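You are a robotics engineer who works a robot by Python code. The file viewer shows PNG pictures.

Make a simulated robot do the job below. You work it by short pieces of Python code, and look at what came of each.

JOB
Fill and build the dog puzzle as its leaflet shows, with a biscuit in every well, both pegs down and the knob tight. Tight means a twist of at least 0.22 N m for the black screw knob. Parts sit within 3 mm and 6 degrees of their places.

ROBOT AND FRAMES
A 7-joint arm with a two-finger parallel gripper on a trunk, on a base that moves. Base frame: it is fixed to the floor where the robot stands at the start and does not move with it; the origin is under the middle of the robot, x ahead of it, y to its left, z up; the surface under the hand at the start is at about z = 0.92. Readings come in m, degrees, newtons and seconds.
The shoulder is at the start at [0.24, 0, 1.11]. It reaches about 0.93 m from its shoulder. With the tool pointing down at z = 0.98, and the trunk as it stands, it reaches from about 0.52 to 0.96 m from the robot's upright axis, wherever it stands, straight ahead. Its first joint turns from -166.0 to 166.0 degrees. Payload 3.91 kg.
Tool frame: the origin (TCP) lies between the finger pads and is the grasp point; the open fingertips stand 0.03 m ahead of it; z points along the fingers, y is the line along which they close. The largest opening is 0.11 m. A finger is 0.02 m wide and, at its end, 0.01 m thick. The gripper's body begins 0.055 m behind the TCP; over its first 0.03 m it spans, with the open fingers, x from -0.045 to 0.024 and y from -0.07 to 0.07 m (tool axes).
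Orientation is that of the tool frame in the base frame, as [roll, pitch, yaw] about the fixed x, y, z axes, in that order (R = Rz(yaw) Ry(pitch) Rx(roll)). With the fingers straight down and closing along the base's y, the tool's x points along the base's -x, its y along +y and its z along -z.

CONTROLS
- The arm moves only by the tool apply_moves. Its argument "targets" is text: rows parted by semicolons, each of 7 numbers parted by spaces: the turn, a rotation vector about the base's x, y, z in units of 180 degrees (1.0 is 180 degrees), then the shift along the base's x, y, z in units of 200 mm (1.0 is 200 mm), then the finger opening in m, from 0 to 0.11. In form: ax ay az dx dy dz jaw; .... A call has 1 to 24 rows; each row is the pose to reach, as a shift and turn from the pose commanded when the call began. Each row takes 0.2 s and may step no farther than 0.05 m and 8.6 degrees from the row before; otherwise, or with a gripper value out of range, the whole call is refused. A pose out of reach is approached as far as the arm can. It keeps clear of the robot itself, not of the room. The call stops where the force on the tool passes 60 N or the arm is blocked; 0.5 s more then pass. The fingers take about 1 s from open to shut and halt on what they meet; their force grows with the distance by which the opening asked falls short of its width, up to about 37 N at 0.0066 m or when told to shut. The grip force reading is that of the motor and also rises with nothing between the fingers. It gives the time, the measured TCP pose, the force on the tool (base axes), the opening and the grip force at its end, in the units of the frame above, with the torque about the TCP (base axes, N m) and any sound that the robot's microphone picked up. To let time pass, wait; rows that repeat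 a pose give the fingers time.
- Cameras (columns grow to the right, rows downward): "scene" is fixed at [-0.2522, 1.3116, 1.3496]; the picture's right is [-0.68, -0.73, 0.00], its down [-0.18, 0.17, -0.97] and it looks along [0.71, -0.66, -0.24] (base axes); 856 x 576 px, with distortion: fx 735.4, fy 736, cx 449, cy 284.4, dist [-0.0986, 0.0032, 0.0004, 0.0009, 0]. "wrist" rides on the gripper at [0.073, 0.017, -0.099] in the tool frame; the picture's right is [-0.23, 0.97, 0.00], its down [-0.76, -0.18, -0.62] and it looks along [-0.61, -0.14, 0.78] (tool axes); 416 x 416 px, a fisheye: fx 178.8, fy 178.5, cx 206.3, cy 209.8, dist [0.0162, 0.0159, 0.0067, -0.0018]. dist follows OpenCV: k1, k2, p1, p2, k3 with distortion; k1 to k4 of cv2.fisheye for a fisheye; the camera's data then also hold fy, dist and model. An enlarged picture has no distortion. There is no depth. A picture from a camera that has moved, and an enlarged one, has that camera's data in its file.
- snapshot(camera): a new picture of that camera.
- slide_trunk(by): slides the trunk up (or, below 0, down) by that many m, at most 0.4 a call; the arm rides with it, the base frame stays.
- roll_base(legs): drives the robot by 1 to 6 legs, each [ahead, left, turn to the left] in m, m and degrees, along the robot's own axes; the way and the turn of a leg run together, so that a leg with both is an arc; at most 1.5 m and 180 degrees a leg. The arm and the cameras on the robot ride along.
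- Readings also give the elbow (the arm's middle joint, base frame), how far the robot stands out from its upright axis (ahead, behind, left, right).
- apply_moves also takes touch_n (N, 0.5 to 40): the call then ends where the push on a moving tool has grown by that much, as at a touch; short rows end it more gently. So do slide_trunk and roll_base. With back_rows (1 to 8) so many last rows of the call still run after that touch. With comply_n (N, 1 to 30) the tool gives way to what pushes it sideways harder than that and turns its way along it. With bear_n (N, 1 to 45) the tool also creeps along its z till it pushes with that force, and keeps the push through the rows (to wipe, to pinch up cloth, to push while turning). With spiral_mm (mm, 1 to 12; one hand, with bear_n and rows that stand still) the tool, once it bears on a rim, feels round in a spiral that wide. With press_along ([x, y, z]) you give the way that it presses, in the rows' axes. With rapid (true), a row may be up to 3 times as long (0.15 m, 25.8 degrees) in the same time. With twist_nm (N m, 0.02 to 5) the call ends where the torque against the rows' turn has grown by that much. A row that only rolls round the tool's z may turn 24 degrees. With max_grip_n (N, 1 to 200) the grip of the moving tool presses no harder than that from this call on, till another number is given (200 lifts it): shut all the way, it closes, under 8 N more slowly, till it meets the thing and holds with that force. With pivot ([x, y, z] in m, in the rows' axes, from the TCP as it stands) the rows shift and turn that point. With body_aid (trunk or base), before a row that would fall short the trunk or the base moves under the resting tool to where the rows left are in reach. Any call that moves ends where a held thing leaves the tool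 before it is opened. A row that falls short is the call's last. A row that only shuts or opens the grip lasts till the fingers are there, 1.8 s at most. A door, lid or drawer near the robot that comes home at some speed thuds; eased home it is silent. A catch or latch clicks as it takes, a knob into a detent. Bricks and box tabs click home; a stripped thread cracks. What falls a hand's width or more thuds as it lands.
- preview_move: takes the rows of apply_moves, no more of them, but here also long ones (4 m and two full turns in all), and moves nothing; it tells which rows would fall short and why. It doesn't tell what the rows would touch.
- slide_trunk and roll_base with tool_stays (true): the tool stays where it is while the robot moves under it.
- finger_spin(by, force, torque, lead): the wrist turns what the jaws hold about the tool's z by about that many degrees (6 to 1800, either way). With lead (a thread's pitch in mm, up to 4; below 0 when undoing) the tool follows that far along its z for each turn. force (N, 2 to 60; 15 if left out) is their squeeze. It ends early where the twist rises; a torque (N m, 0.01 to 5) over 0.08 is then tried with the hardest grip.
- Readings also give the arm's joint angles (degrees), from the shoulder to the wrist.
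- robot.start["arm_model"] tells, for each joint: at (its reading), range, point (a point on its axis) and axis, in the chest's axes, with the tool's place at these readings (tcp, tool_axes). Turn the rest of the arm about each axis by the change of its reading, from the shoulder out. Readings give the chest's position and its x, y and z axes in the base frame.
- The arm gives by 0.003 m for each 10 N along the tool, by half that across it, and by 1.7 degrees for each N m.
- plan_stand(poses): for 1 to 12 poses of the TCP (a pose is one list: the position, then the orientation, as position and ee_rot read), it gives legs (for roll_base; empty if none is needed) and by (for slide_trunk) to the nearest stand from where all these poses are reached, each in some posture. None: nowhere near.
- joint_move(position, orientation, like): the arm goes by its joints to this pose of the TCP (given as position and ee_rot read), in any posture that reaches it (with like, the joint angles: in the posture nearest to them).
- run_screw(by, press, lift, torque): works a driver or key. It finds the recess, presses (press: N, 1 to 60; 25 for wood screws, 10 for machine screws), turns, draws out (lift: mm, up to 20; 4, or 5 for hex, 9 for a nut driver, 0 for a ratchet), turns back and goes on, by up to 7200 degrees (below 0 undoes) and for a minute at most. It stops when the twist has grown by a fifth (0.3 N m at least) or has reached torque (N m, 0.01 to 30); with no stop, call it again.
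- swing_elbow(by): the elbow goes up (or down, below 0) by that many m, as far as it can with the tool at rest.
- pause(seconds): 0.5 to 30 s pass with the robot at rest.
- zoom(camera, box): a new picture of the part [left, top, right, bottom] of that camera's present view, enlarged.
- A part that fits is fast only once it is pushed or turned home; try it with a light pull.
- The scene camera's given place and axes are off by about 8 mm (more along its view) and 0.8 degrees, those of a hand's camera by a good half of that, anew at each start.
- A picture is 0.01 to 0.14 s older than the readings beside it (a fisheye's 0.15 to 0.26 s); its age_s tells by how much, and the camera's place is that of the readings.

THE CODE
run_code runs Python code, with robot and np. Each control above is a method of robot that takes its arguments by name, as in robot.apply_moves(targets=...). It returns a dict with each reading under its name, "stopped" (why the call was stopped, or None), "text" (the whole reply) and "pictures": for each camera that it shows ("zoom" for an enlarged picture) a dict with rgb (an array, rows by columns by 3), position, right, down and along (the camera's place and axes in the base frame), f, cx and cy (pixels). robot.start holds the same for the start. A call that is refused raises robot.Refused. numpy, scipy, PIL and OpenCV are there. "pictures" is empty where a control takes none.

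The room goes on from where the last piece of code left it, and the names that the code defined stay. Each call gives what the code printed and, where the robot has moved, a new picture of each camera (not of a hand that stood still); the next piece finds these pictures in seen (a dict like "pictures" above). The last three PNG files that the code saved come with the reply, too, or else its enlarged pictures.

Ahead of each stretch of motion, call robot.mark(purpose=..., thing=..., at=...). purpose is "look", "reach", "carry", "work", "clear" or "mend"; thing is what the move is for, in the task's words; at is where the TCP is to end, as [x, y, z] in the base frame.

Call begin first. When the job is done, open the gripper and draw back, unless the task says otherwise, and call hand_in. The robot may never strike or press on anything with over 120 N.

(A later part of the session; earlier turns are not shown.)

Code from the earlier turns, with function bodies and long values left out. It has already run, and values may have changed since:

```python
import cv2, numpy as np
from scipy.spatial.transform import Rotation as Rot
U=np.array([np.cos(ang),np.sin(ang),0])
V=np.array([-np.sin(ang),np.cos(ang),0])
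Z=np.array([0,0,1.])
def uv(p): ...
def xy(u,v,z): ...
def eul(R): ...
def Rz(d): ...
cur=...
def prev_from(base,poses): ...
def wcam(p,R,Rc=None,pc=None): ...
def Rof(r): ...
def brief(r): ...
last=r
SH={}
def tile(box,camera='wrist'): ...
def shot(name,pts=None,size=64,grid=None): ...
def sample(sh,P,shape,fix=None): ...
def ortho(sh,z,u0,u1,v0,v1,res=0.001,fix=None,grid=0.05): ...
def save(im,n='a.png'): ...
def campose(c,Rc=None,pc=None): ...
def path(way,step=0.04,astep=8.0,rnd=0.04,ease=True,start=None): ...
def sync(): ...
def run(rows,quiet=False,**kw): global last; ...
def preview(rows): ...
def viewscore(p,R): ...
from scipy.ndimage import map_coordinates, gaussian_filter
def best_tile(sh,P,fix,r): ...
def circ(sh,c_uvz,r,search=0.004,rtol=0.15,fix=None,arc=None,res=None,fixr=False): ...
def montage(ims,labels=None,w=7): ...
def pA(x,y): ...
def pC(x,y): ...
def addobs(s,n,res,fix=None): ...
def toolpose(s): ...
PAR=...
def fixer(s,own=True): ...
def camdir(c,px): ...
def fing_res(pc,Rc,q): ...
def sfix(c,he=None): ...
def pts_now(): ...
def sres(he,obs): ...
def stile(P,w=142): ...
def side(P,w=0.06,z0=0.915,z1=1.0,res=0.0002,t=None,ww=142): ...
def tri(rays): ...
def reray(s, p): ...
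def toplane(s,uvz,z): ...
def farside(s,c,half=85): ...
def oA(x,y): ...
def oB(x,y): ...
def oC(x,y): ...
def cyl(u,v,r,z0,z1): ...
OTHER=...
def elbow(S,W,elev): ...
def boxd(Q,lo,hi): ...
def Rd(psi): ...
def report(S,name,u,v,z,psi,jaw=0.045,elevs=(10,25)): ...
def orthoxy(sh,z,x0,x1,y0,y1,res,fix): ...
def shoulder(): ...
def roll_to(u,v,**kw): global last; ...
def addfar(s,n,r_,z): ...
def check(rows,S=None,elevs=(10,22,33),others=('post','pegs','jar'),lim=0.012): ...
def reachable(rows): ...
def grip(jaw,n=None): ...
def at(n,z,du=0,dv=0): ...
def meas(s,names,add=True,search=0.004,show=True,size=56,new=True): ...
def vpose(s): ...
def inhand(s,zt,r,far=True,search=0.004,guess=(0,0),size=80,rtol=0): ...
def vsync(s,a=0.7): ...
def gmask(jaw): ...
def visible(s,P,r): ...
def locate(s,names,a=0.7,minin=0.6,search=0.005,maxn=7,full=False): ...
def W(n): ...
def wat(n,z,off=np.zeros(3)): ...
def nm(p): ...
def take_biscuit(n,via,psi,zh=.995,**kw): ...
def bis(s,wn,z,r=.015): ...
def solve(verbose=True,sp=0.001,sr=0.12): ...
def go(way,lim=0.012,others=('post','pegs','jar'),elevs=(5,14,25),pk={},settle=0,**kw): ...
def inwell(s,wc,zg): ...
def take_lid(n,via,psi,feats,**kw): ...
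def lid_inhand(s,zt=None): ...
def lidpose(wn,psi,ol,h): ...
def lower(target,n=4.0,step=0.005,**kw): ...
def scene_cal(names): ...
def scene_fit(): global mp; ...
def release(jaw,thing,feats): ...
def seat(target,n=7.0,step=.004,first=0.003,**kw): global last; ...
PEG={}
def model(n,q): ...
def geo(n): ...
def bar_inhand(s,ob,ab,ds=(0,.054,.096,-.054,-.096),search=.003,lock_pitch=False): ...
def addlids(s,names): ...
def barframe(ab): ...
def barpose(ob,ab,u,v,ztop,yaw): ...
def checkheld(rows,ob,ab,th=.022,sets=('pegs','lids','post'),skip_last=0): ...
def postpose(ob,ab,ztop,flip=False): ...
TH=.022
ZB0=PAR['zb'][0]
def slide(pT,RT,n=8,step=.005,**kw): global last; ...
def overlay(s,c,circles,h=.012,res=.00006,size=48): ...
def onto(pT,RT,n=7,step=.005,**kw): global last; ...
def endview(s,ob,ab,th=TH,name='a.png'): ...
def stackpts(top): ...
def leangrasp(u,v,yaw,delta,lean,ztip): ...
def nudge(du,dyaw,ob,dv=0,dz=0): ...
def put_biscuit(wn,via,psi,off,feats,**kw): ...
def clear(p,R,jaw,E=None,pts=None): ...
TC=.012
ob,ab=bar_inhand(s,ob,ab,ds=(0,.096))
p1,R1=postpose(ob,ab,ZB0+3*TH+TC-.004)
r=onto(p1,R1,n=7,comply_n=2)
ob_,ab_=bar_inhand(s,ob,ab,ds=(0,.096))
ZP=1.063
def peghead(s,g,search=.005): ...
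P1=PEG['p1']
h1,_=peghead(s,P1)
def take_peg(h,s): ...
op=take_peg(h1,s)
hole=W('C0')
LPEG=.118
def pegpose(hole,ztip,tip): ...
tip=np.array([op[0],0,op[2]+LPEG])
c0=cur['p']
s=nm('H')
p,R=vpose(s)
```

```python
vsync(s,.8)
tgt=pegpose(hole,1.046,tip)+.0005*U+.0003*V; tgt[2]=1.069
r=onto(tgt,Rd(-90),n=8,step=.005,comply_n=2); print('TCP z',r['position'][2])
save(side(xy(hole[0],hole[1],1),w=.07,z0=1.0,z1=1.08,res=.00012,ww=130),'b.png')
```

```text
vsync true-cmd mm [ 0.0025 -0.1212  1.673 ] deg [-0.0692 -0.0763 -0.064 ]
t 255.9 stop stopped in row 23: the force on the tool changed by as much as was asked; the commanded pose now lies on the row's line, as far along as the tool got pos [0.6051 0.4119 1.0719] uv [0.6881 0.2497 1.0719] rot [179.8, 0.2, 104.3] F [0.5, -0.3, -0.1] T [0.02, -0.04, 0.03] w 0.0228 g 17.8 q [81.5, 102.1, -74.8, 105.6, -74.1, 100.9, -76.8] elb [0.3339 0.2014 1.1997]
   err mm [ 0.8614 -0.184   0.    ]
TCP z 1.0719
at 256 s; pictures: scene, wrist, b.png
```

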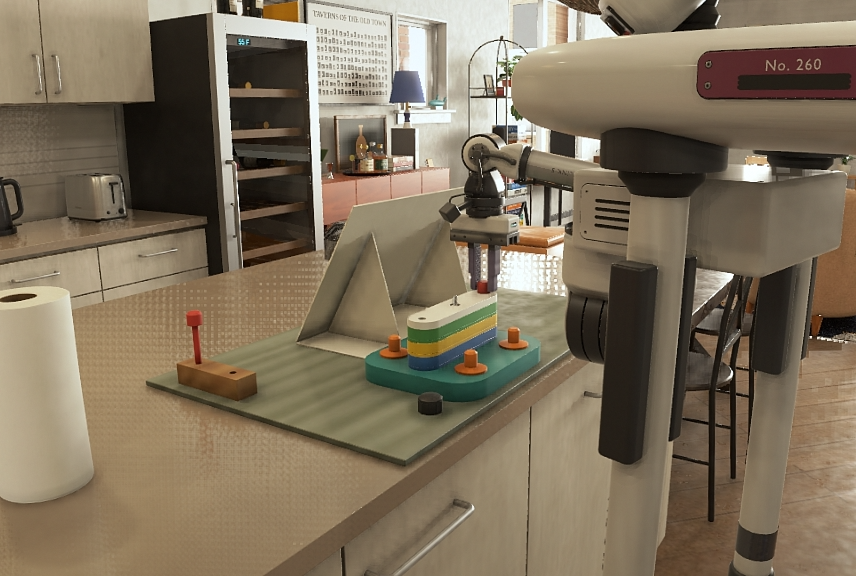

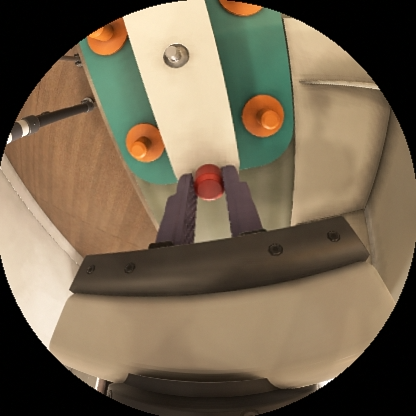

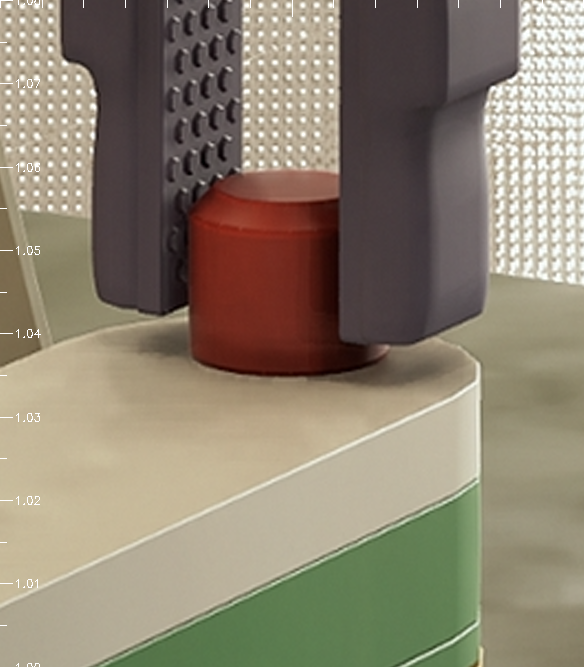

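```python
robot.mark(purpose='clear',thing='red peg',at=list(cur['p']+.05*Z))
grip(.044)
OTHER['peg1']=np.array(cyl(*W('C0')[:2],.012,1.038,1.058))
P2=np.array([.9917,.6258,1.048])
robot.mark(purpose='reach',thing='red peg',at=list(xy(P2[0],P2[1],ZP)))
go([(cur['p']+.05*Z,None,None),(xy(.755,.52,1.125),None,None),(xy(P2[0]-.005,P2[1],1.125),Rd(-90),.046),(xy(P2[0],P2[1],1.093),Rd(-90),.046)],pk=dict(rnd=.045,step=.045),settle=2,elevs=(6,14,22),others=('post','stack','pegs','peg1'),lim=.008)
s=nm('L'); shot(s); h2,_=peghead(s,P2); p,R=vpose(s); print('hand-head',(uv(p)-h2)*1000)
op=take_peg(h2,s)
hole=W('C4'); tip=np.array([op[0],0,op[2]+.114])
robot.mark(purpose='carry',thing='red peg',at=list(xy(hole[0],hole[1],1.073)))
c0=cur['p']
go([(c0+.07*Z,None,None),(xy(.78,.53,1.195),None,None),(pegpose(hole,1.066,tip)+.003*V,None,None),(pegpose(hole,1.048,tip),Rd(-90),0.0)],pk=dict(rnd=.028,step=.04),settle=2,elevs=(12,22,30),others=('post','stack'),lim=.01)
s=nm('H'); locate(s,['C4','mNL','mFL','mNR','mFR'],a=0); p,R=vpose(s); print('true-cmd',uv(p-cur['p'])*1000)
save(side(xy(hole[0],hole[1],1),w=.05,z0=1.025,z1=1.175,res=.00016,ww=210),'b.png')
```

```text
t 256.6 stop None pos [0.6053 0.4115 1.0715] uv [0.6882 0.2492 1.0715] rot [179.8, 0.2, 104.3] F [-0.3, -0.1, -0.1] T [0.0, 0.01, 0.0] w 0.0438 g 0.0 q [81.5, 102.0, -74.8, 105.6, -74.2, 100.9, -76.8] elb [0.3339 0.2014 1.1997]
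   err mm [ 1.0802 -0.3655 -0.4   ] deg [-0.1444 -0.2432  0.0003]
check 15 rows D 0.466..0.685 peg1/fing 0.012@0; pegs/fing 0.018@14; stack/fing 0.028@0; post/fing 0.040@3
t 260.1 stop None pos [0.8075 0.8528 1.0933] uv [0.9931 0.6269 1.0933] rot [179.7, 0.0, 104.1] F [0.7, 0.3, -0.2] T [-0.02, 0.0, 0.02] w 0.0458 g 0.0 q [5.3, 107.8, -91.2, 49.2, -75.7, 100.3, -58.8] elb [0.671  0.474  1.2233]
   err mm [1.0991 1.441  0.3   ] deg [ 0.0736 -0.2908 -0.2   ]
head [0.9924 0.6261 1.045 ] 1.00 top [0.9923 0.6257 1.048 ] r 0.0087 0.93
hand-head [ 0.6266  0.5006 49.2487]
t 261.1 stop None pos [0.8064 0.8505 1.064 ] uv [0.9915 0.625  1.064 ] rot [179.7, -0.1, 104.1] F [1.1, -0.3, 0.1] T [-0.02, 0.05, -0.01] w 0.0418 g 0.1 q [7.4, 105.7, -91.8, 53.6, -76.4, 97.5, -56.9] elb [0.671  0.4589 1.2107]
   err mm [-0.5904 -1.3684  1.    ] deg [ 0.1705 -0.2663 -0.2003]
t 262.5 stop None pos [0.8075 0.8507 1.0622] uv [0.9926 0.6249 1.0622] rot [179.7, 0.0, 104.1] F [0.0, 0.0, 0.3] T [-0.02, 0.01, -0.03] w 0.0229 g 18.2 q [7.2, 105.6, -91.8, 53.4, -76.4, 97.6, -57.0] elb [0.6735 0.4598 1.2088]
   err mm [ 0.5096 -1.1684 -0.8   ] deg [ 0.0736 -0.2908 -0.2   ]
head [0.9923 0.6257 1.045 ] 0.66 top [0.9921 0.6255 1.048 ] r 0.0089 0.71
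head top in hand mm [ 0.6095 -0.0624 15.1274]
check 13 rows D 0.454..0.689 post/fore12 0.080@4; stand/fore12 0.083@3; stand/body 0.083@9; stack/fore12 0.086@3
t 265.6 stop None pos [0.5551 0.5944 1.1768] uv [0.6847 0.4389 1.1768] rot [179.7, -0.1, 104.1] F [0.3, 0.4, 0.0] T [-0.01, -0.01, 0.01] w 0.0229 g 18.2 q [67.4, 110.3, -59.5, 113.9, -57.9, 106.9, -46.9] elb [0.4161 0.2325 1.2566]
   err mm [-1.725  -3.7497 -0.3274] deg [ 0.1705 -0.2663 -0.2003]
H72 used [('C4', 0.4), ('mNL', 0.5), ('mFL', 0.4)] corr [-0.0002  0.0001 -0.     -0.0147 -0.0497  0.0209]
true-cmd [-1.8655 -1.9409  0.039 ]
at 266 s; pictures: scene, wrist, h.png, m.png, b.png
```

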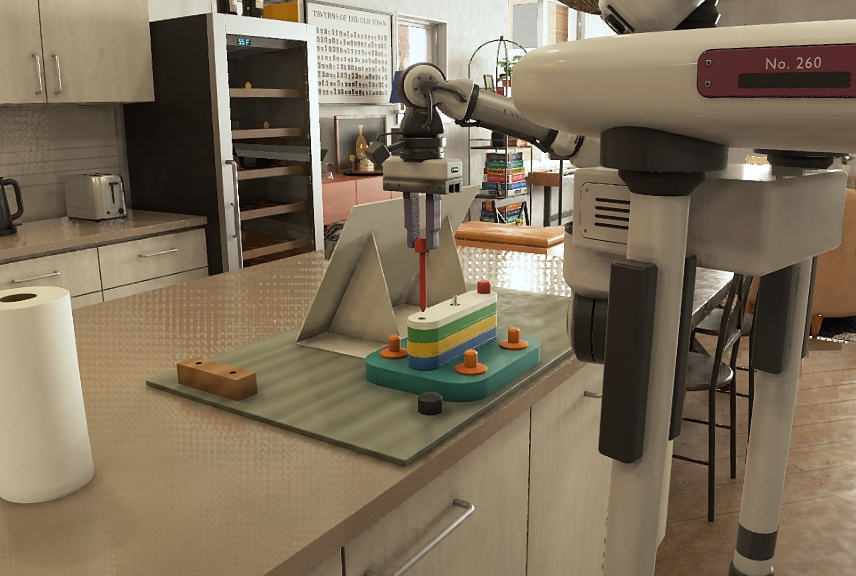

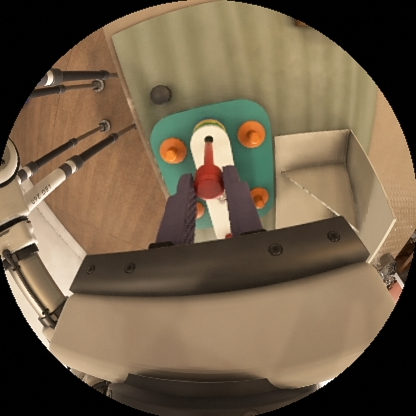

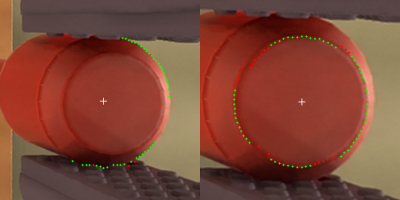

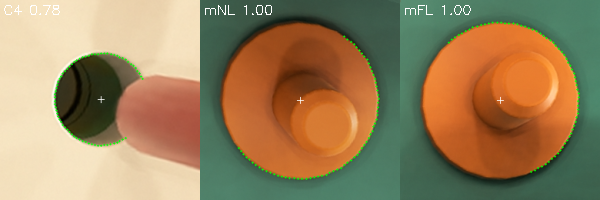

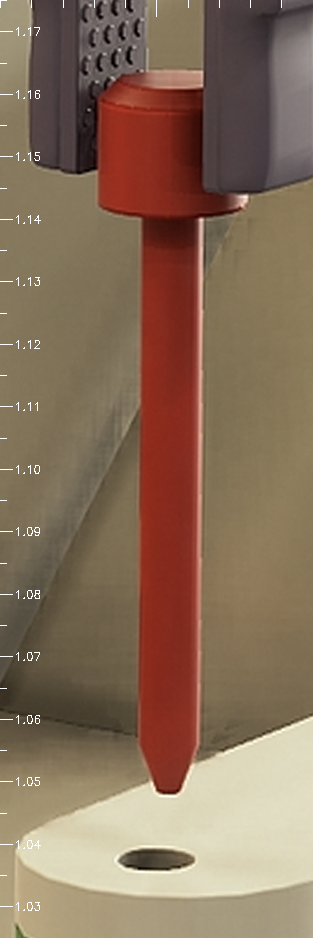

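```python
gk=np.array([.62,.52,.95]); shot(s,pts=[xy(*gk)],size=50); sK=s
a=ortho(SH[s],.949,.59,.65,.49,.55,.0001,fix=fixer(s),grid=.01); a=(255*(a/255.)**.6).astype(np.uint8)
b=side(xy(.62,.52,1),w=.06,z0=.915,z1=.975,res=.0001,ww=100); b=(255*(b/255.)**.6).astype(np.uint8)
save(np.hstack([a[:600,:600],b[:600]]),'a.png')
vsync(s,.8)
tgt=pegpose(hole,1.046,tip); tgt[2]=1.068
r=onto(tgt,Rd(-90),n=8,step=.005,comply_n=2); print('TCP z',r['position'][2])
save(side(xy(hole[0],hole[1],1),w=.07,z0=1.0,z1=1.08,res=.00012,ww=130),'b.png')
```

```text
vsync true-cmd mm [-1.8655 -1.9409  0.039 ] deg [ 0.0791 -0.2895 -0.2186]
t 270.9 stop stopped in row 23: the force on the tool changed by as much as was asked; the commanded pose now lies on the row's line, as far along as the tool got pos [0.5569 0.5982 1.072 ] uv [0.6874 0.4421 1.072 ] rot [-179.8, 0.2, 104.5] F [-0.3, 0.6, 0.6] T [0.01, 0.02, 0.02] w 0.0229 g 17.9 q [68.3, 102.9, -69.7, 123.9, -67.8, 99.2, -44.7] elb [0.4178 0.2166 1.2069]
   err mm [0.0851 0.0302 0.    ]
TCP z 1.072
at 271 s; pictures: scene, wrist, a.png, b.png
```

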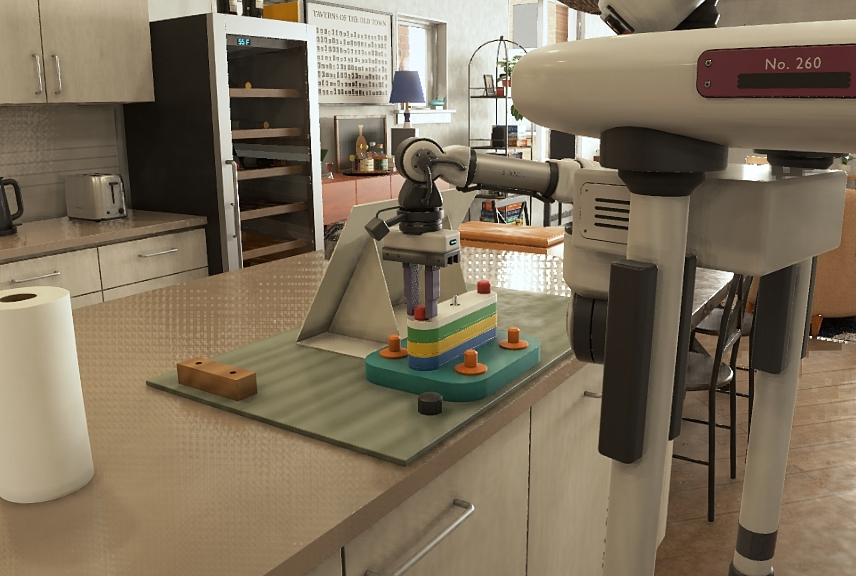

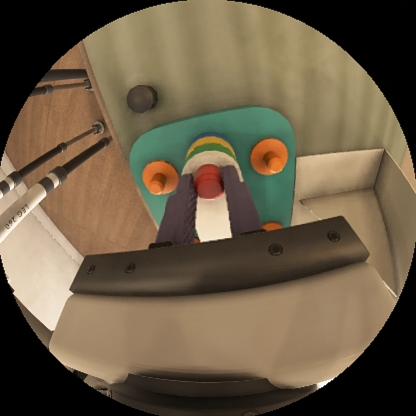

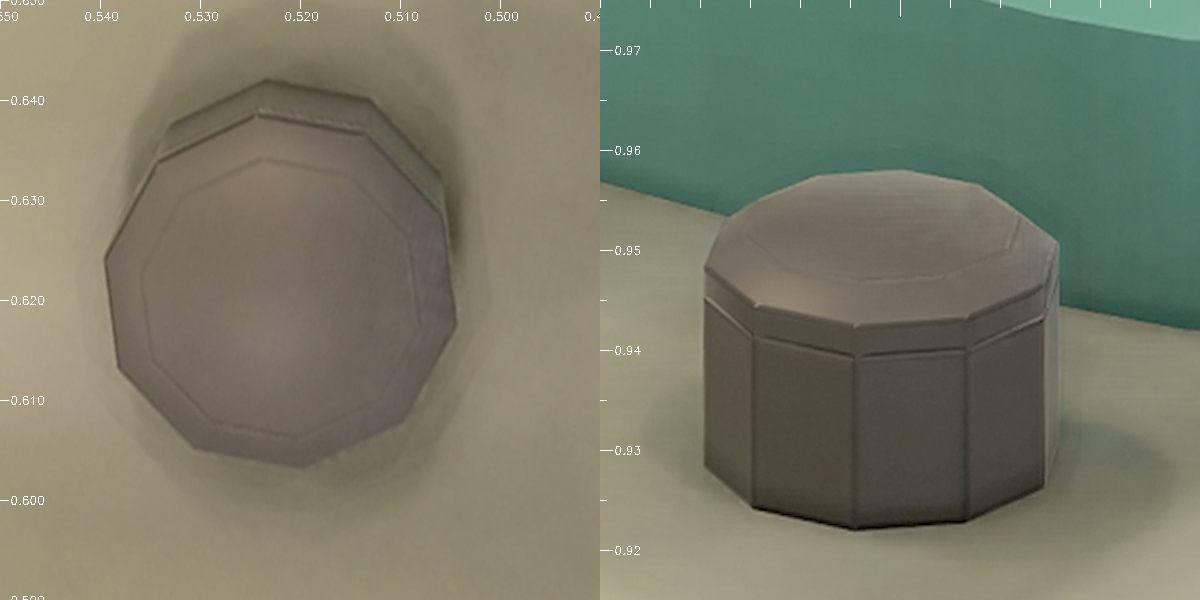

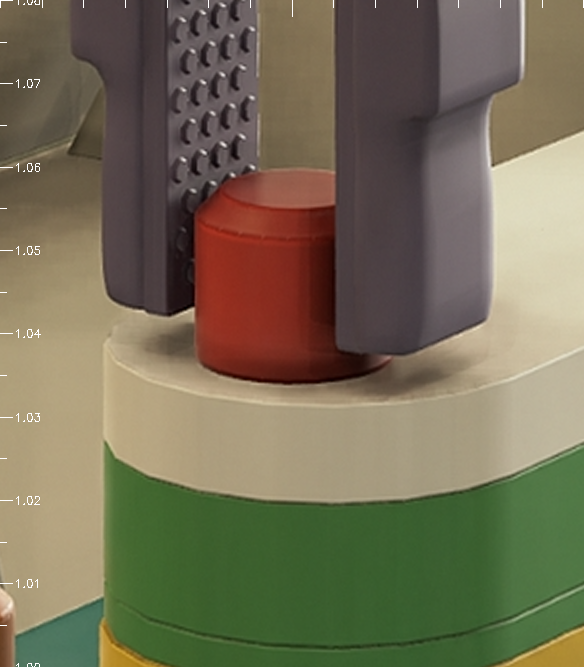

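```python
robot.mark(purpose='clear',thing='red peg',at=list(cur['p']+.04*Z))
grip(.046)
bb=PAR['base']
OTHER['stack']=np.vstack([stackpts(1.038),np.array(cyl(bb[0],bb[1]+.089,.027,.99,1.038)+cyl(bb[0],bb[1]-.089,.027,.99,1.038))])
OTHER['heads']=np.array(cyl(*W('C0')[:2],.012,1.038,1.058)+cyl(*W('C4')[:2],.012,1.038,1.058))
KN=np.array([.621,.522]); PSK=-64.7; ZN=.9645
ALL=('post','stack','heads','lids','plate')
for ps in (-64.7,-28.7): check([(xy(*KN,ZN),Rd(ps),.05)],elevs=(10,20),others=ALL)
robot.mark(purpose='reach',thing='black screw knob',at=list(xy(*KN,ZN)))
go([(cur['p']+.04*Z,None,None),(xy(.628,.518,1.095),Rd(PSK),.05),(xy(*KN,.995),Rd(PSK),.05)],pk=dict(rnd=.04,step=.04),settle=2,elevs=(10,20),others=ALL,lim=.008)
s=nm('L'); locate(s,['mNL','mFL'],a=0)
def knobfit(s,g,th0,search=.004):
    """ten-sided outline: fit the far edges; g=(u,v,z of shoulder); th0 heading of a corner"""
    shot(s,pts=[xy(*g)],size=90); fx=fixer(s); res=.0001; h=.028
    im=ortho({'w':SH[s]['w'],'tiles':SH[s]['tiles'][-1:]},g[2],g[0]-h,g[0]+h,g[1]-h,g[1]+h,res,fix=fx,grid=0)
    f=np.sqrt(im.astype(float)+4).sum(-1); gy=gaussian_filter(f,2,order=(1,0));gx=gaussian_filter(f,2,order=(0,1))
    a0,a1=farside(s,g,100)
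    def pts(x):
        P=[];N=[]
        for k in range(10):
            t=np.radians(x[2]+18+36*k)
            if (np.degrees(t)-a0)%360>200: continue
            n=np.array([np.cos(t),np.sin(t)]); e=np.array([-n[1],n[0]])
            for q in np.linspace(-.004,.004,9): P.append(x[:2]+n*.0171+e*q);N.append(n)
        return np.array(P),np.array(N)
    def score(x):
        P,N=pts(x); yy=(g[0]+h-P[:,0])/res; xx=(g[1]+h-P[:,1])/res
        v=-(map_coordinates(gy,[yy,xx],order=1)*N[:,0]+map_coordinates(gx,[yy,xx],order=1)*N[:,1]); return np.sqrt(np.abs(v)).mean()
    best=max(((score(np.array([g[0]+a,g[1]+b,th0+t])),a,b,t) for a in np.arange(-search,search,.0004) for b in np.arange(-search,search,.0004) for t in (-3,0,3)))
    from scipy.optimize import minimize
    o=minimize(lambda y:-score(np.array([g[0]+y[0]/1000,g[1]+y[1]/1000,th0+y[2]])),[best[1]*1000,best[2]*1000,best[3]],method='Nelder-Mead',options=dict(initial_simplex=np.array([best[1]*1000,best[2]*1000,best[3]])+np.array([[0,0,0],[.3,0,0],[0,.3,0],[0,0,1.5]])))
    x=np.array([g[0]+o.x[0]/1000,g[1]+o.x[1]/1000,th0+o.x[2]]); d=(255*(im/255.)**.6).astype(np.uint8).copy()
    for k in range(10):
        t=np.radians(x[2]+36*k); cv2.circle(d,(int((g[1]+h-x[1]-.018*np.sin(t))/res),int((g[0]+h-x[0]-.018*np.cos(t))/res)),3,(255,0,0),-1)
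    save(d,'k.png'); print('knob',x); return x
kx=knobfit(s,np.r_[KN,.9497],7.3); p,R=vpose(s); print('true-cmd',uv(p-cur['p'])*1000)
```

```text
t 271.7 stop None pos [0.5568 0.5982 1.072 ] uv [0.6873 0.4421 1.072 ] rot [-179.8, 0.2, 104.5] F [1.2, 0.0, -0.6] T [0.02, -0.02, 0.02] w 0.0458 g 0.0 q [68.3, 102.9, -69.7, 123.9, -67.9, 99.2, -44.7] elb [0.4178 0.2166 1.2069]
   err mm [-0.025   0.0503  0.    ] deg [-0.2435  0.144   0.1997]
check 1 rows D 0.290..0.290 plate/fing 0.024@0; stack/body 0.031@0; stack/flange 0.042@0; heads/body 0.043@0
check 1 rows D 0.290..0.290 plate/fing 0.002@0; stack/body 0.021@0; lids/body 0.032@0; lids/fing 0.038@0
check 7 rows D 0.297..0.410 heads/fing 0.013@0; plate/fing 0.025@6; stack/fing 0.026@0; stack/body 0.033@6
t 273.9 stop None pos [0.4731 0.6608 0.994 ] uv [0.6217 0.5235 0.994 ] rot [-179.9, 0.2, 130.0] F [-0.7, -0.2, 0.5] T [-0.02, -0.02, 0.01] w 0.0497 g 0.1 q [65.6, 100.8, -76.3, 142.6, -72.8, 89.7, -51.5] elb [0.4323 0.2163 1.1904]
   err mm [ 0.2747  1.5874 -1.    ] deg [-0.2177 -0.0512  0.3998]
L73 used [] corr [0. 0. 0. 0. 0. 0.]
knob [0.6216 0.5227 7.3653]
true-cmd [ 0.982   1.6004 -1.3128]
at 274 s; pictures: scene, wrist, k.png
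```

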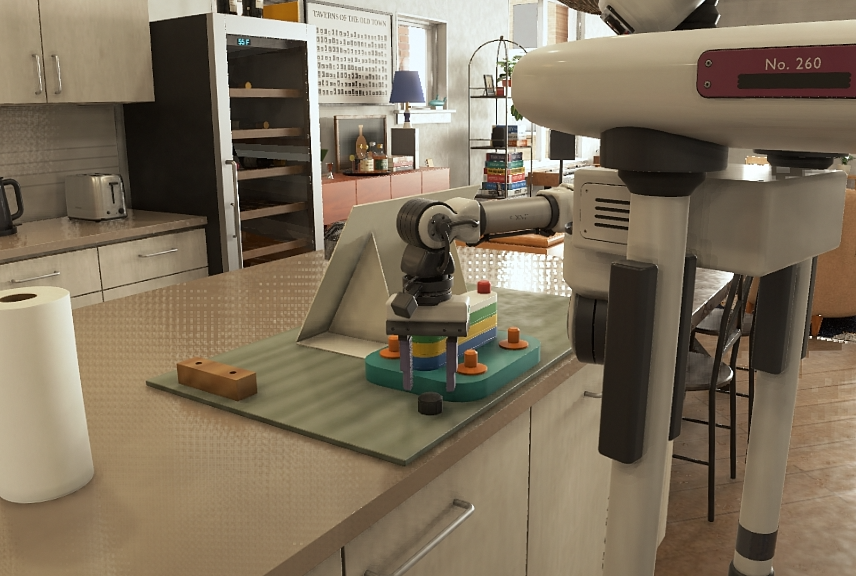

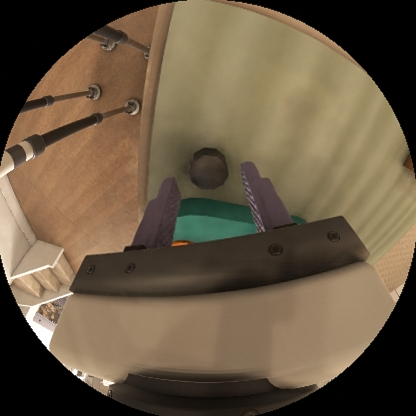

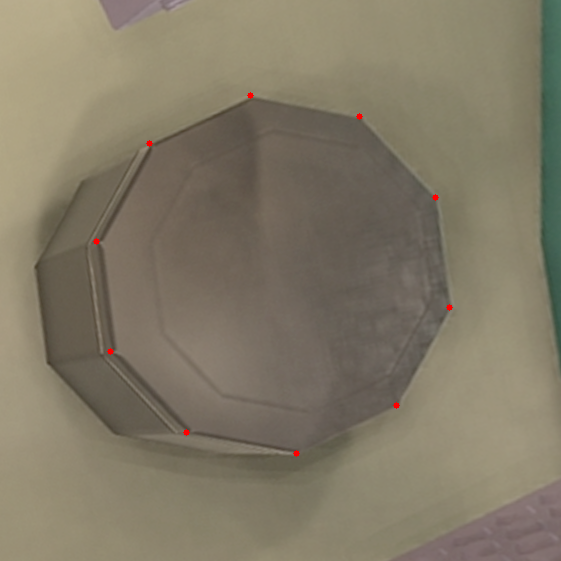

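```python
vsync(s,.7)
go([(xy(kx[0],kx[1],ZN),Rd(PSK),.046)],pk=dict(step=.018),settle=1,elevs=(10,20),others=ALL,lim=.008)
r=grip(0.0,20); assert .031<r['grip_width']<.036
s=nm('P'); shot(s); k2=knobfit(s,np.r_[kx[:2],.9497],7.3,search=.003); p,R=vpose(s)
ok=R.T@(xy(k2[0],k2[1],.9497)-p); print('knob shoulder in hand mm',ok*1000)
kb=ok+np.array([0,0,.020]); kb[1]=0   # bottom centre
def knobpose(z,psi): R=Rd(psi); return xy(bb[0],bb[1],z)-R@kb,R
PS0=0.0
pK,RK=knobpose(1.060,PS0)
robot.mark(purpose='carry',thing='black screw knob',at=list(knobpose(1.05,PS0)[0]))
go([(xy(kx[0],kx[1],1.07),Rd(PSK+8),None),(xy(.64,.47,1.125),None,None),(pK+.025*Z,RK,None),(pK,RK,0.0)],pk=dict(rnd=.04,step=.04),settle=2,elevs=(10,20),others=('stack','heads'),lim=.008)
s=nm('H'); locate(s,['mNL','mNR','mFL','mFR'],a=0); p,R=vpose(s); print('true-cmd',uv(p-cur['p'])*1000)
g=uv(p+R@ok); k3=knobfit(s,g,7.3+PS0-PSK,search=.002); print('knob - post mm',(k3[:2]-np.array(bb[:2]))*1000)
save(side(xy(bb[0],bb[1],1),w=.07,z0=1.025,z1=1.095,res=.0001,ww=110),'b.png')
```

```text
vsync true-cmd mm [ 0.982   1.6004 -1.3128] deg [-0.2924  0.1097  0.4073]
check 2 rows D 0.290..0.294 plate/fing 0.024@1; stack/body 0.031@1; stack/flange 0.043@1; heads/body 0.043@1
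t 274.9 stop None pos [0.4727 0.6575 0.9657] uv [0.6205 0.5204 0.9657] rot [179.5, 0.1, 129.6] F [-0.2, 0.7, -0.8] T [0.01, -0.05, 0.03] w 0.046 g 0.0 q [65.8, 99.1, -81.3, 144.1, -78.0, 87.5, -50.6] elb [0.4327 0.2115 1.1768]
   err mm [-0.4875 -2.5187  1.2   ] deg [ 0.2417 -0.449   0.0004]
t 275.9 stop None pos [0.4728 0.6575 0.9657] uv [0.6206 0.5203 0.9657] rot [179.5, 0.1, 129.6] F [0.6, -1.8, 0.9] T [0.01, -0.01, 0.0] w 0.0347 g 17.5 q [65.8, 99.1, -81.3, 144.1, -78.0, 87.5, -50.6] elb [0.4327 0.2115 1.1768]
   err mm [-0.3875 -2.5187  1.2   ] deg [ 0.2417 -0.449   0.0004]
knob [0.6212 0.5206 6.8995]
knob shoulder in hand mm [-0.4322 -0.0725 16.3006]
check 12 rows D 0.295..0.452 stack/fing 0.028@11; stack/body 0.031@0; heads/fing 0.035@7; heads/body 0.044@0
t 278.8 stop None pos [0.5788 0.5049 1.0975] uv [0.6856 0.3463 1.0975] rot [179.7, 0.0, -166.0] F [-0.2, -1.5, -0.6] T [-0.01, -0.02, -0.02] w 0.0347 g 17.6 q [76.8, 103.2, -69.0, 115.0, -68.5, 102.6, -150.9] elb [0.3652 0.2055 1.2115]
   err mm [-0.8807 -0.6476  1.1994] deg [ 0.2909  0.0733 -0.3   ]
H75 used [('mNL', 0.2), ('mNR', 0.2)] corr [-0.0003 -0.0003  0.0004 -0.013   0.0153  0.0016]
true-cmd [-0.9104 -0.2835  1.595 ]
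knob [ 0.6861  0.3463 72.1243]
knob - post mm [-0.901  -0.4005]
at 279 s; pictures: scene, wrist, m.png, k.png, b.png
```

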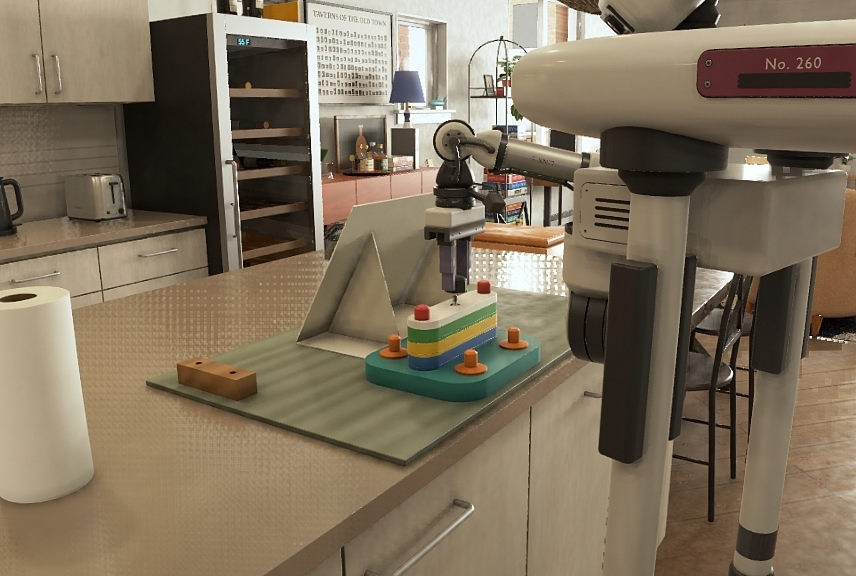

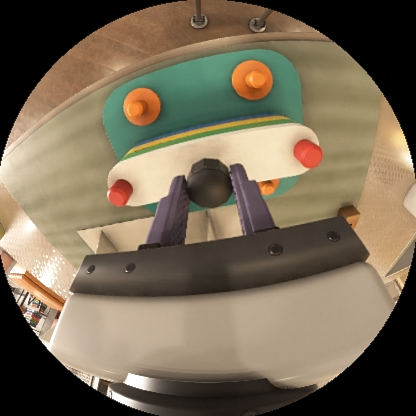

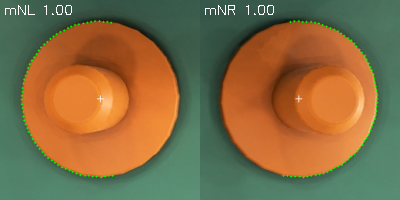

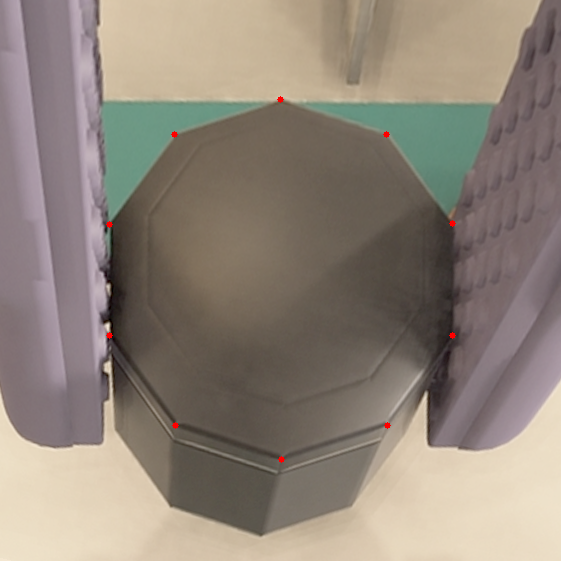

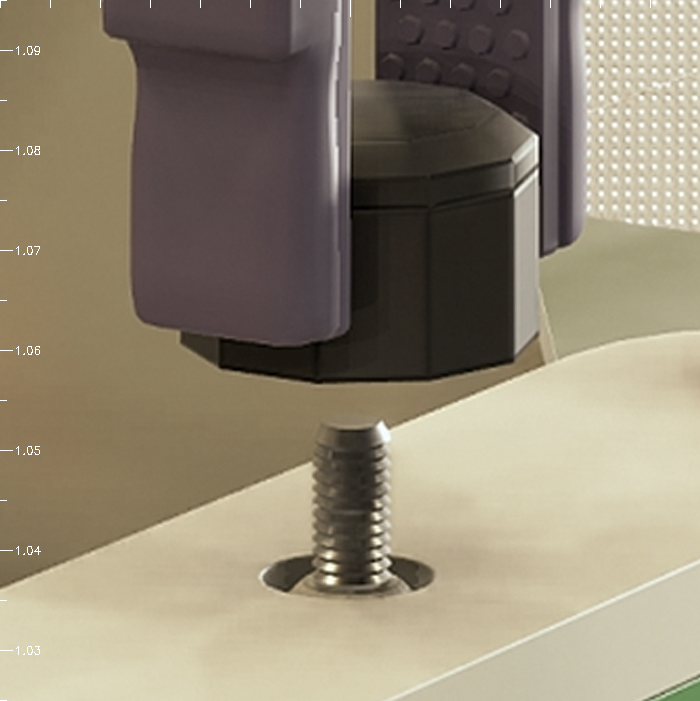

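```python
vsync(s,.9)
pT,RK=knobpose(1.040,PS0)
p1=np.r_[pT[:2],cur['p'][2]-.003]
r=onto(pT,RK,n=4,step=.003,comply_n=2); print('knob bottom',r['position'][2]-kb[2]); print(r['text'])
s=nm('H'); locate(s,['mNL','mNR','mFL','mFR'],a=0); p,R=vpose(s); print('knob bottom - post',(uv(p+R@kb)-np.r_[bb[:2],1.0525])*1000,eul(R))
save(side(xy(bb[0],bb[1],1),w=.07,z0=1.025,z1=1.095,res=.0001,ww=110),'b.png')
```

```text
vsync true-cmd mm [-0.9104 -0.2835  1.595 ] deg [ 0.1935  0.0027 -0.2222]
t 280.8 stop stopped in row 7: the force on the tool changed by as much as was asked; the commanded pose now lies on the row's line, as far along as the tool got pos [0.58   0.5054 1.0774] uv [0.6869 0.3465 1.0774] rot [180.0, 0.1, -165.6] F [0.4, -0.4, 0.5] T [0.02, 0.0, 0.0] w 0.0347 g 17.4 q [77.0, 101.8, -70.8, 116.5, -70.6, 101.3, -150.7] elb [0.3629 0.2049 1.2025]
   err mm [ 0.2729 -0.2219  0.    ]
knob bottom 1.0410994039116466
time: 280.8
position: [0.58, 0.5054, 1.0774]
ee_rot: [180.0, 0.1, -165.6]
ft_force: [0.4, -0.4, 0.5]
wrist_torque: [0.02, 0.0, 0.0]
grip_width: 0.0347
grasp_force: 17.4
joint angles: [77.0, 101.8, -70.8, 116.5, -70.6, 101.3, -150.7]
elbow: [0.301, 0.2882, 1.2025]
joints allow a turn about the tool's z of: [90.0, -20.0]
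trunk travel left (down, up): [-0.631, 0.052]
robot x, y, heading: [-0.0505, 0.6163, -0.0]
stands out: [0.68, 0.34, 0.34, 0.405]
chest position: [0.0907, 0.6198, 1.1159]
chest axes: [[1.0, 0.0038, 0.0], [-0.0038, 1.0, 0.0], [0.0, 0.0, 1.0]]
stopped in row 7: the force on the tool changed by as much as was asked; the commanded pose now lies on the row's line, as far along as the tool got
H76 used [('mNL', 0.3), ('mNR', 0.4)] corr [-0.0002 -0.0003  0.0001 -0.0112  0.0065 -0.0359]
knob bottom - post [  0.3324   0.1348 -10.1384] [-179.8752    0.0784 -165.643 ]
at 281 s; pictures: scene, wrist, m.png, b.png
```

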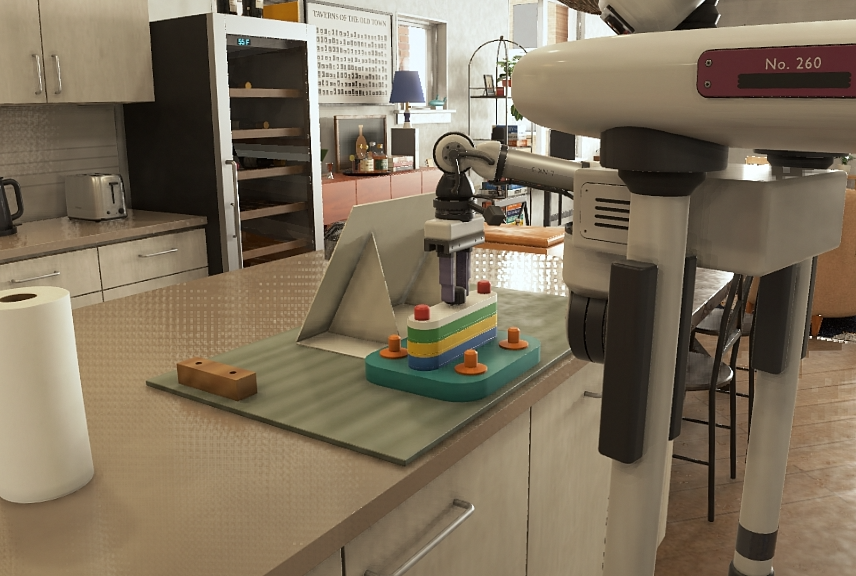

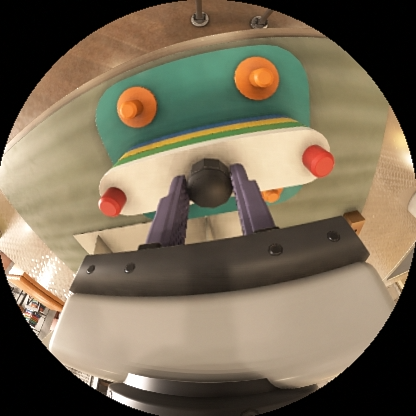

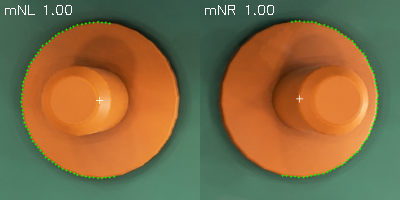

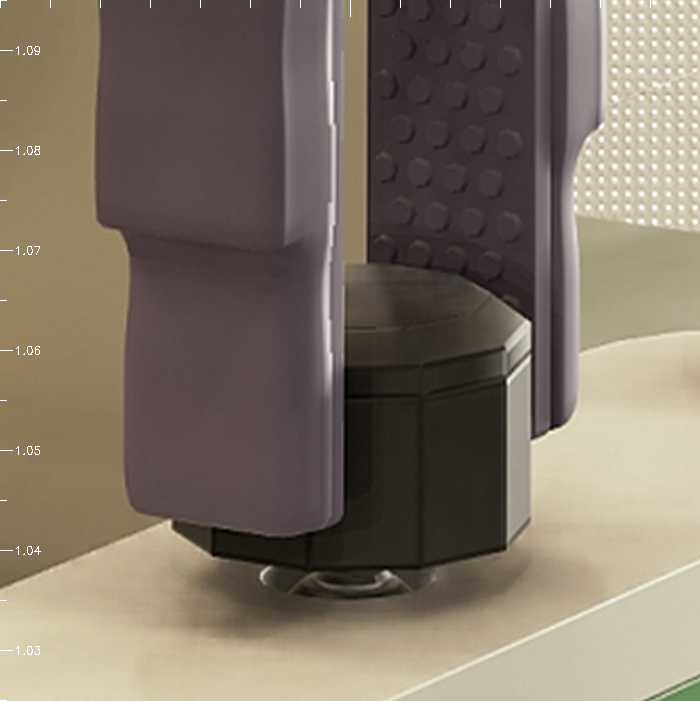

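```python
vsync(s,.6)
def roll(deg,jaw,step=18,dz=0,**kw):
    """roll about the tool's z; deg>0 is clockwise from above"""
    global last
    n=int(np.ceil(abs(deg)/step)); ax=cur['R'][:,2]; rows=[]
    for i in range(1,n+1):
        f=i/n; rows.append(' '.join('%.6f'%x for x in list(ax*deg*f/180)+list(ax*dz*f/.2))+' %.4f'%jaw)
    q0=last['joint angles'][6]
    r=robot.apply_moves(targets='; '.join(rows),**kw); last=r
    done=deg if not r['stopped'] else r['joint angles'][6]-q0
    cur['R']=Rot.from_rotvec(ax*np.radians(done)).as_matrix()@cur['R']; cur['jaw']=jaw
    cur['p']=cur['p']+ax*dz*done/deg
    if 'bear_n' in kw: cur['p'][2]=r['position'][2]
    brief(r); print([l for l in r['text'].split('\n') if l.split(':')[0] not in ('time','position','ee_rot','ft_force','wrist_torque','grip_width','grasp_force','joint angles','elbow','trunk travel left (down, up)','robot x, y, heading','stands out','chest position','chest axes')]); return r
rows=[(cur['p'],Rd(-a),.045) for a in range(0,320,20)]; check(rows,elevs=(12,20),others=('heads',))
robot.mark(purpose='work',thing='black screw knob',at=list(cur['p']-.0045*Z))
r=roll(288,0.0,bear_n=4,twist_nm=.15)
save(side(xy(bb[0],bb[1],1),w=.07,z0=1.025,z1=1.095,res=.0001,ww=110),'b.png')
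```

```text
vsync true-cmd mm [0.2827 0.2135 1.2615] deg [-0.1248 -0.0785  0.0569]
check 16 rows D 0.439..0.439 heads/fing 0.046@1; stand/cam 0.061@8; heads/body 0.075@11; stand/body 0.082@3
t 283.8 stop stopped in row 13: the arm was blocked (upper arm on the robot's body); the commanded pose is now the measured one pos [0.5814 0.5055 1.077 ] uv [0.6882 0.3462 1.077 ] rot [179.9, -0.4, -11.0] F [0.7, 0.0, 0.5] T [-0.02, 0.01, 0.0] w 0.0347 g 17.9 q [81.2, 116.6, -79.0, 116.5, -61.7, 87.0, 48.5] elb [0.3427 0.232  1.2808]
["joints allow a turn about the tool's z of: [0.0, -230.0]", 'the upper arm leant on something, up to 60 N', 'hardest press of base, trunk or arm so far: 58 N', 'stops so far: 1', "stopped in row 13: the arm was blocked (upper arm on the robot's body); the commanded pose is now the measured one"]
at 284 s; hardest press of base, trunk or arm so far: 58 N; pictures: scene, wrist, b.png
```

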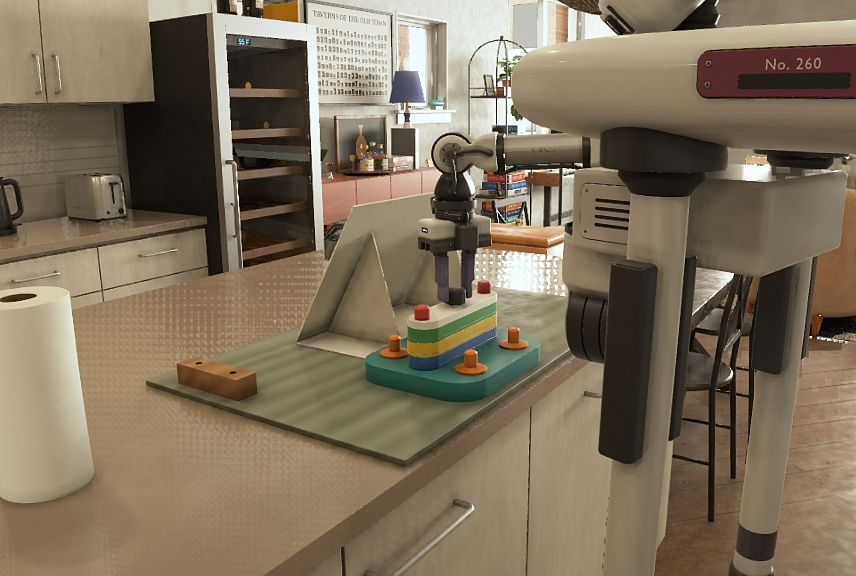

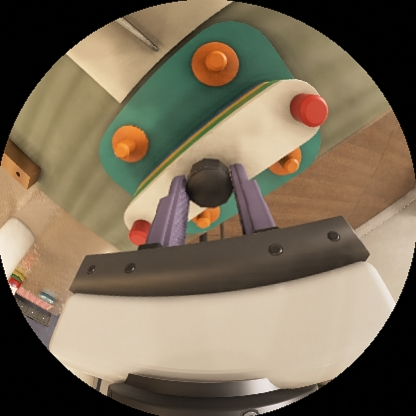

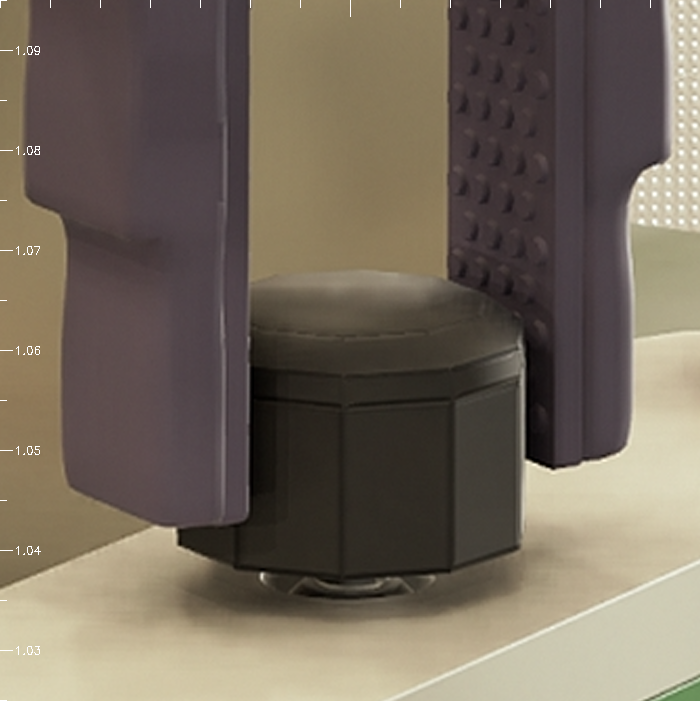

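```python
robot.mark(purpose='mend',thing='black screw knob',at=list(last['position']))
sync(); cur['jaw']=0.0
r=robot.apply_moves(targets='0 0 0 0 0 0 0.044'); last=r; cur['jaw']=.044; brief(r)
r=robot.swing_elbow(by=-0.085); last=r; print(r['text'])
sync()
s=nm('H'); locate(s,['mNL','mNR','mFL','mFR'],a=0); p,R=vpose(s); print('tips - post',(uv(p+R@np.array([0,0,.02]))-np.r_[bb[:2],1.0525])*1000,eul(R))
save(side(xy(bb[0],bb[1],1),w=.08,z0=1.025,z1=1.095,res=.0001,ww=110),'b.png')
```

```text
t 284.6 stop None pos [0.5813 0.5055 1.0769] uv [0.6881 0.3463 1.0769] rot [180.0, -0.3, -11.0] F [0.1, 0.1, -0.6] T [-0.01, 0.0, 0.01] w 0.0436 g 0.0 q [81.2, 116.6, -79.0, 116.5, -61.7, 87.0, 48.6] elb [0.3438 0.2341 1.2831]
time: 285.8
position: [0.5814, 0.5056, 1.0773]
ee_rot: [-179.9, -0.3, -11.0]
ft_force: [0.5, 0.7, 0.3]
wrist_torque: [-0.01, -0.02, 0.02]
grip_width: 0.0436
grasp_force: 0.0
joint angles: [76.9, 101.7, -70.7, 116.5, -70.9, 101.2, 54.8]
elbow: [0.3033, 0.2837, 1.1987]
the upper arm leant on something, up to 20 N
trunk travel left (down, up): [-0.631, 0.052]
robot x, y, heading: [-0.0505, 0.6163, -0.0]
stands out: [0.725, 0.34, 0.34, 0.404]
chest position: [0.0907, 0.6199, 1.1157]
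chest axes: [[1.0, 0.0037, 0.0001], [-0.0037, 1.0, -0.0001], [-0.0001, 0.0001, 1.0]]
hardest press of base, trunk or arm so far: 58 N
stops so far: 1
H77 used [('mFL', 0.2), ('mFR', 0.2)] corr [-0.     -0.0001 -0.0004 -0.0098  0.0067 -0.0089]
tips - post [ 0.4159 -0.053   5.4391] [-179.8548   -0.295   -11.0967]
at 286 s; hardest press of base, trunk or arm so far: 58 N; pictures: scene, wrist, m.png, b.png
```

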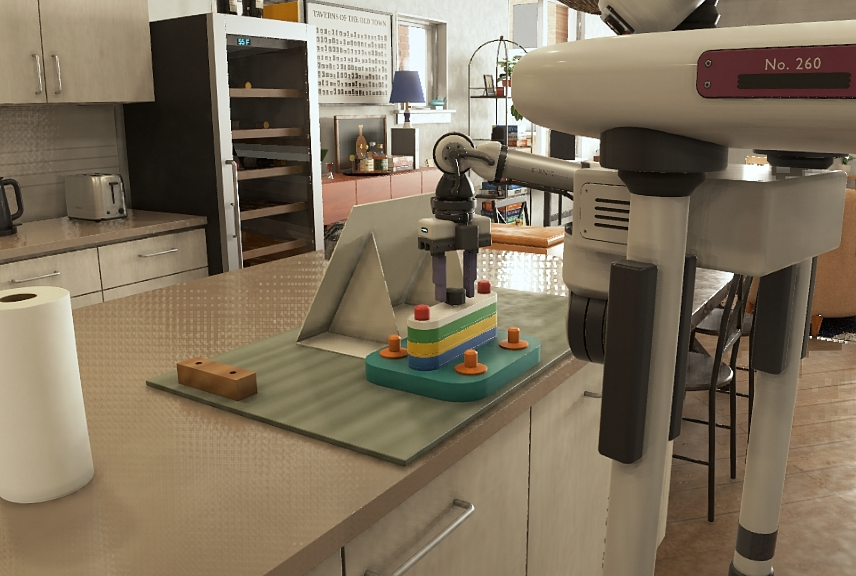

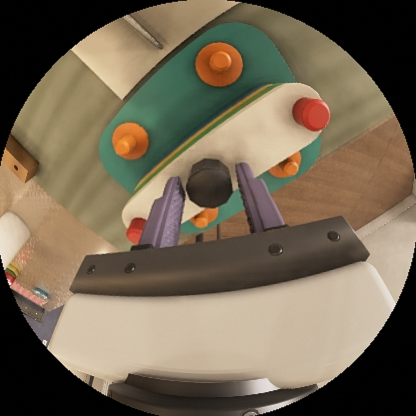

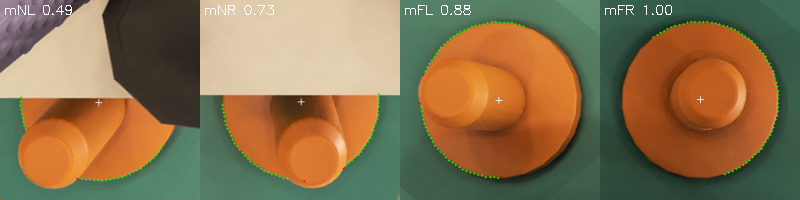

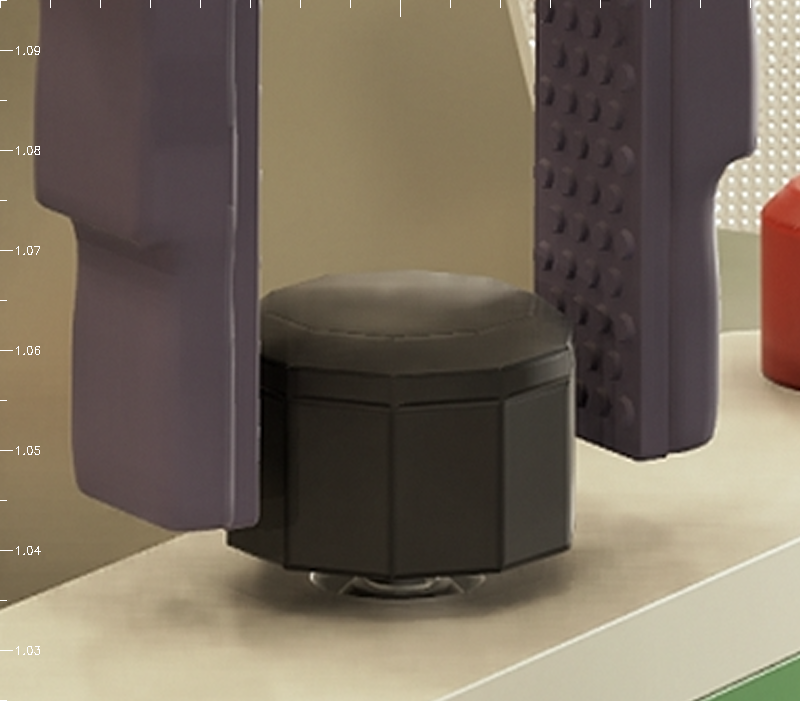

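```python
ax=cur['R'][:,2]
for d in (60,100):
    print(d,robot.preview_move(targets='; '.join(' '.join('%.5f'%x for x in list(ax*d*f/180)+[0,0,0])+' 0.044' for f in np.linspace(.1,1,10)))['text'])
robot.mark(purpose='work',thing='black screw knob',at=list(np.array(last['position'])-.004*Z))
r=robot.finger_spin(by=360,force=15,torque=0.32,lead=1.25); last=r; print(r['text'])
save(side(xy(bb[0],bb[1],1),w=.08,z0=1.025,z1=1.095,res=.0001,ww=110),'b.png')
```

```text
60 every row is in reach
100 every row is in reach
time: 316.3
position: [0.5804, 0.5069, 1.0778]
ee_rot: [179.7, -0.4, -11.0]
ft_force: [-0.2, -0.3, 0.8]
mean force: [0.19, -0.13, -0.1]
wrist_torque: [0.01, -0.02, 0.04]
grip_width: 0.0541
grasp_force: 0.0
joint angles: [77.8, 104.0, -72.5, 116.8, -69.8, 98.6, 54.0]
elbow: [0.297, 0.2884, 1.2144]
trunk travel left (down, up): [-0.633, 0.05]
robot x, y, heading: [-0.0505, 0.6163, -0.0]
stands out: [0.725, 0.34, 0.34, 0.404]
chest position: [0.0916, 0.6204, 1.119]
chest axes: [[1.0, 0.0037, 0.0], [-0.0037, 1.0, 0.0], [0.0, 0.0, 1.0]]
hardest press of base, trunk or arm so far: 58 N
stops so far: 1
fingers rolled: 360.0
strokes: 3
at 316 s; hardest press of base, trunk or arm so far: 58 N; pictures: scene, wrist, b.png
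```

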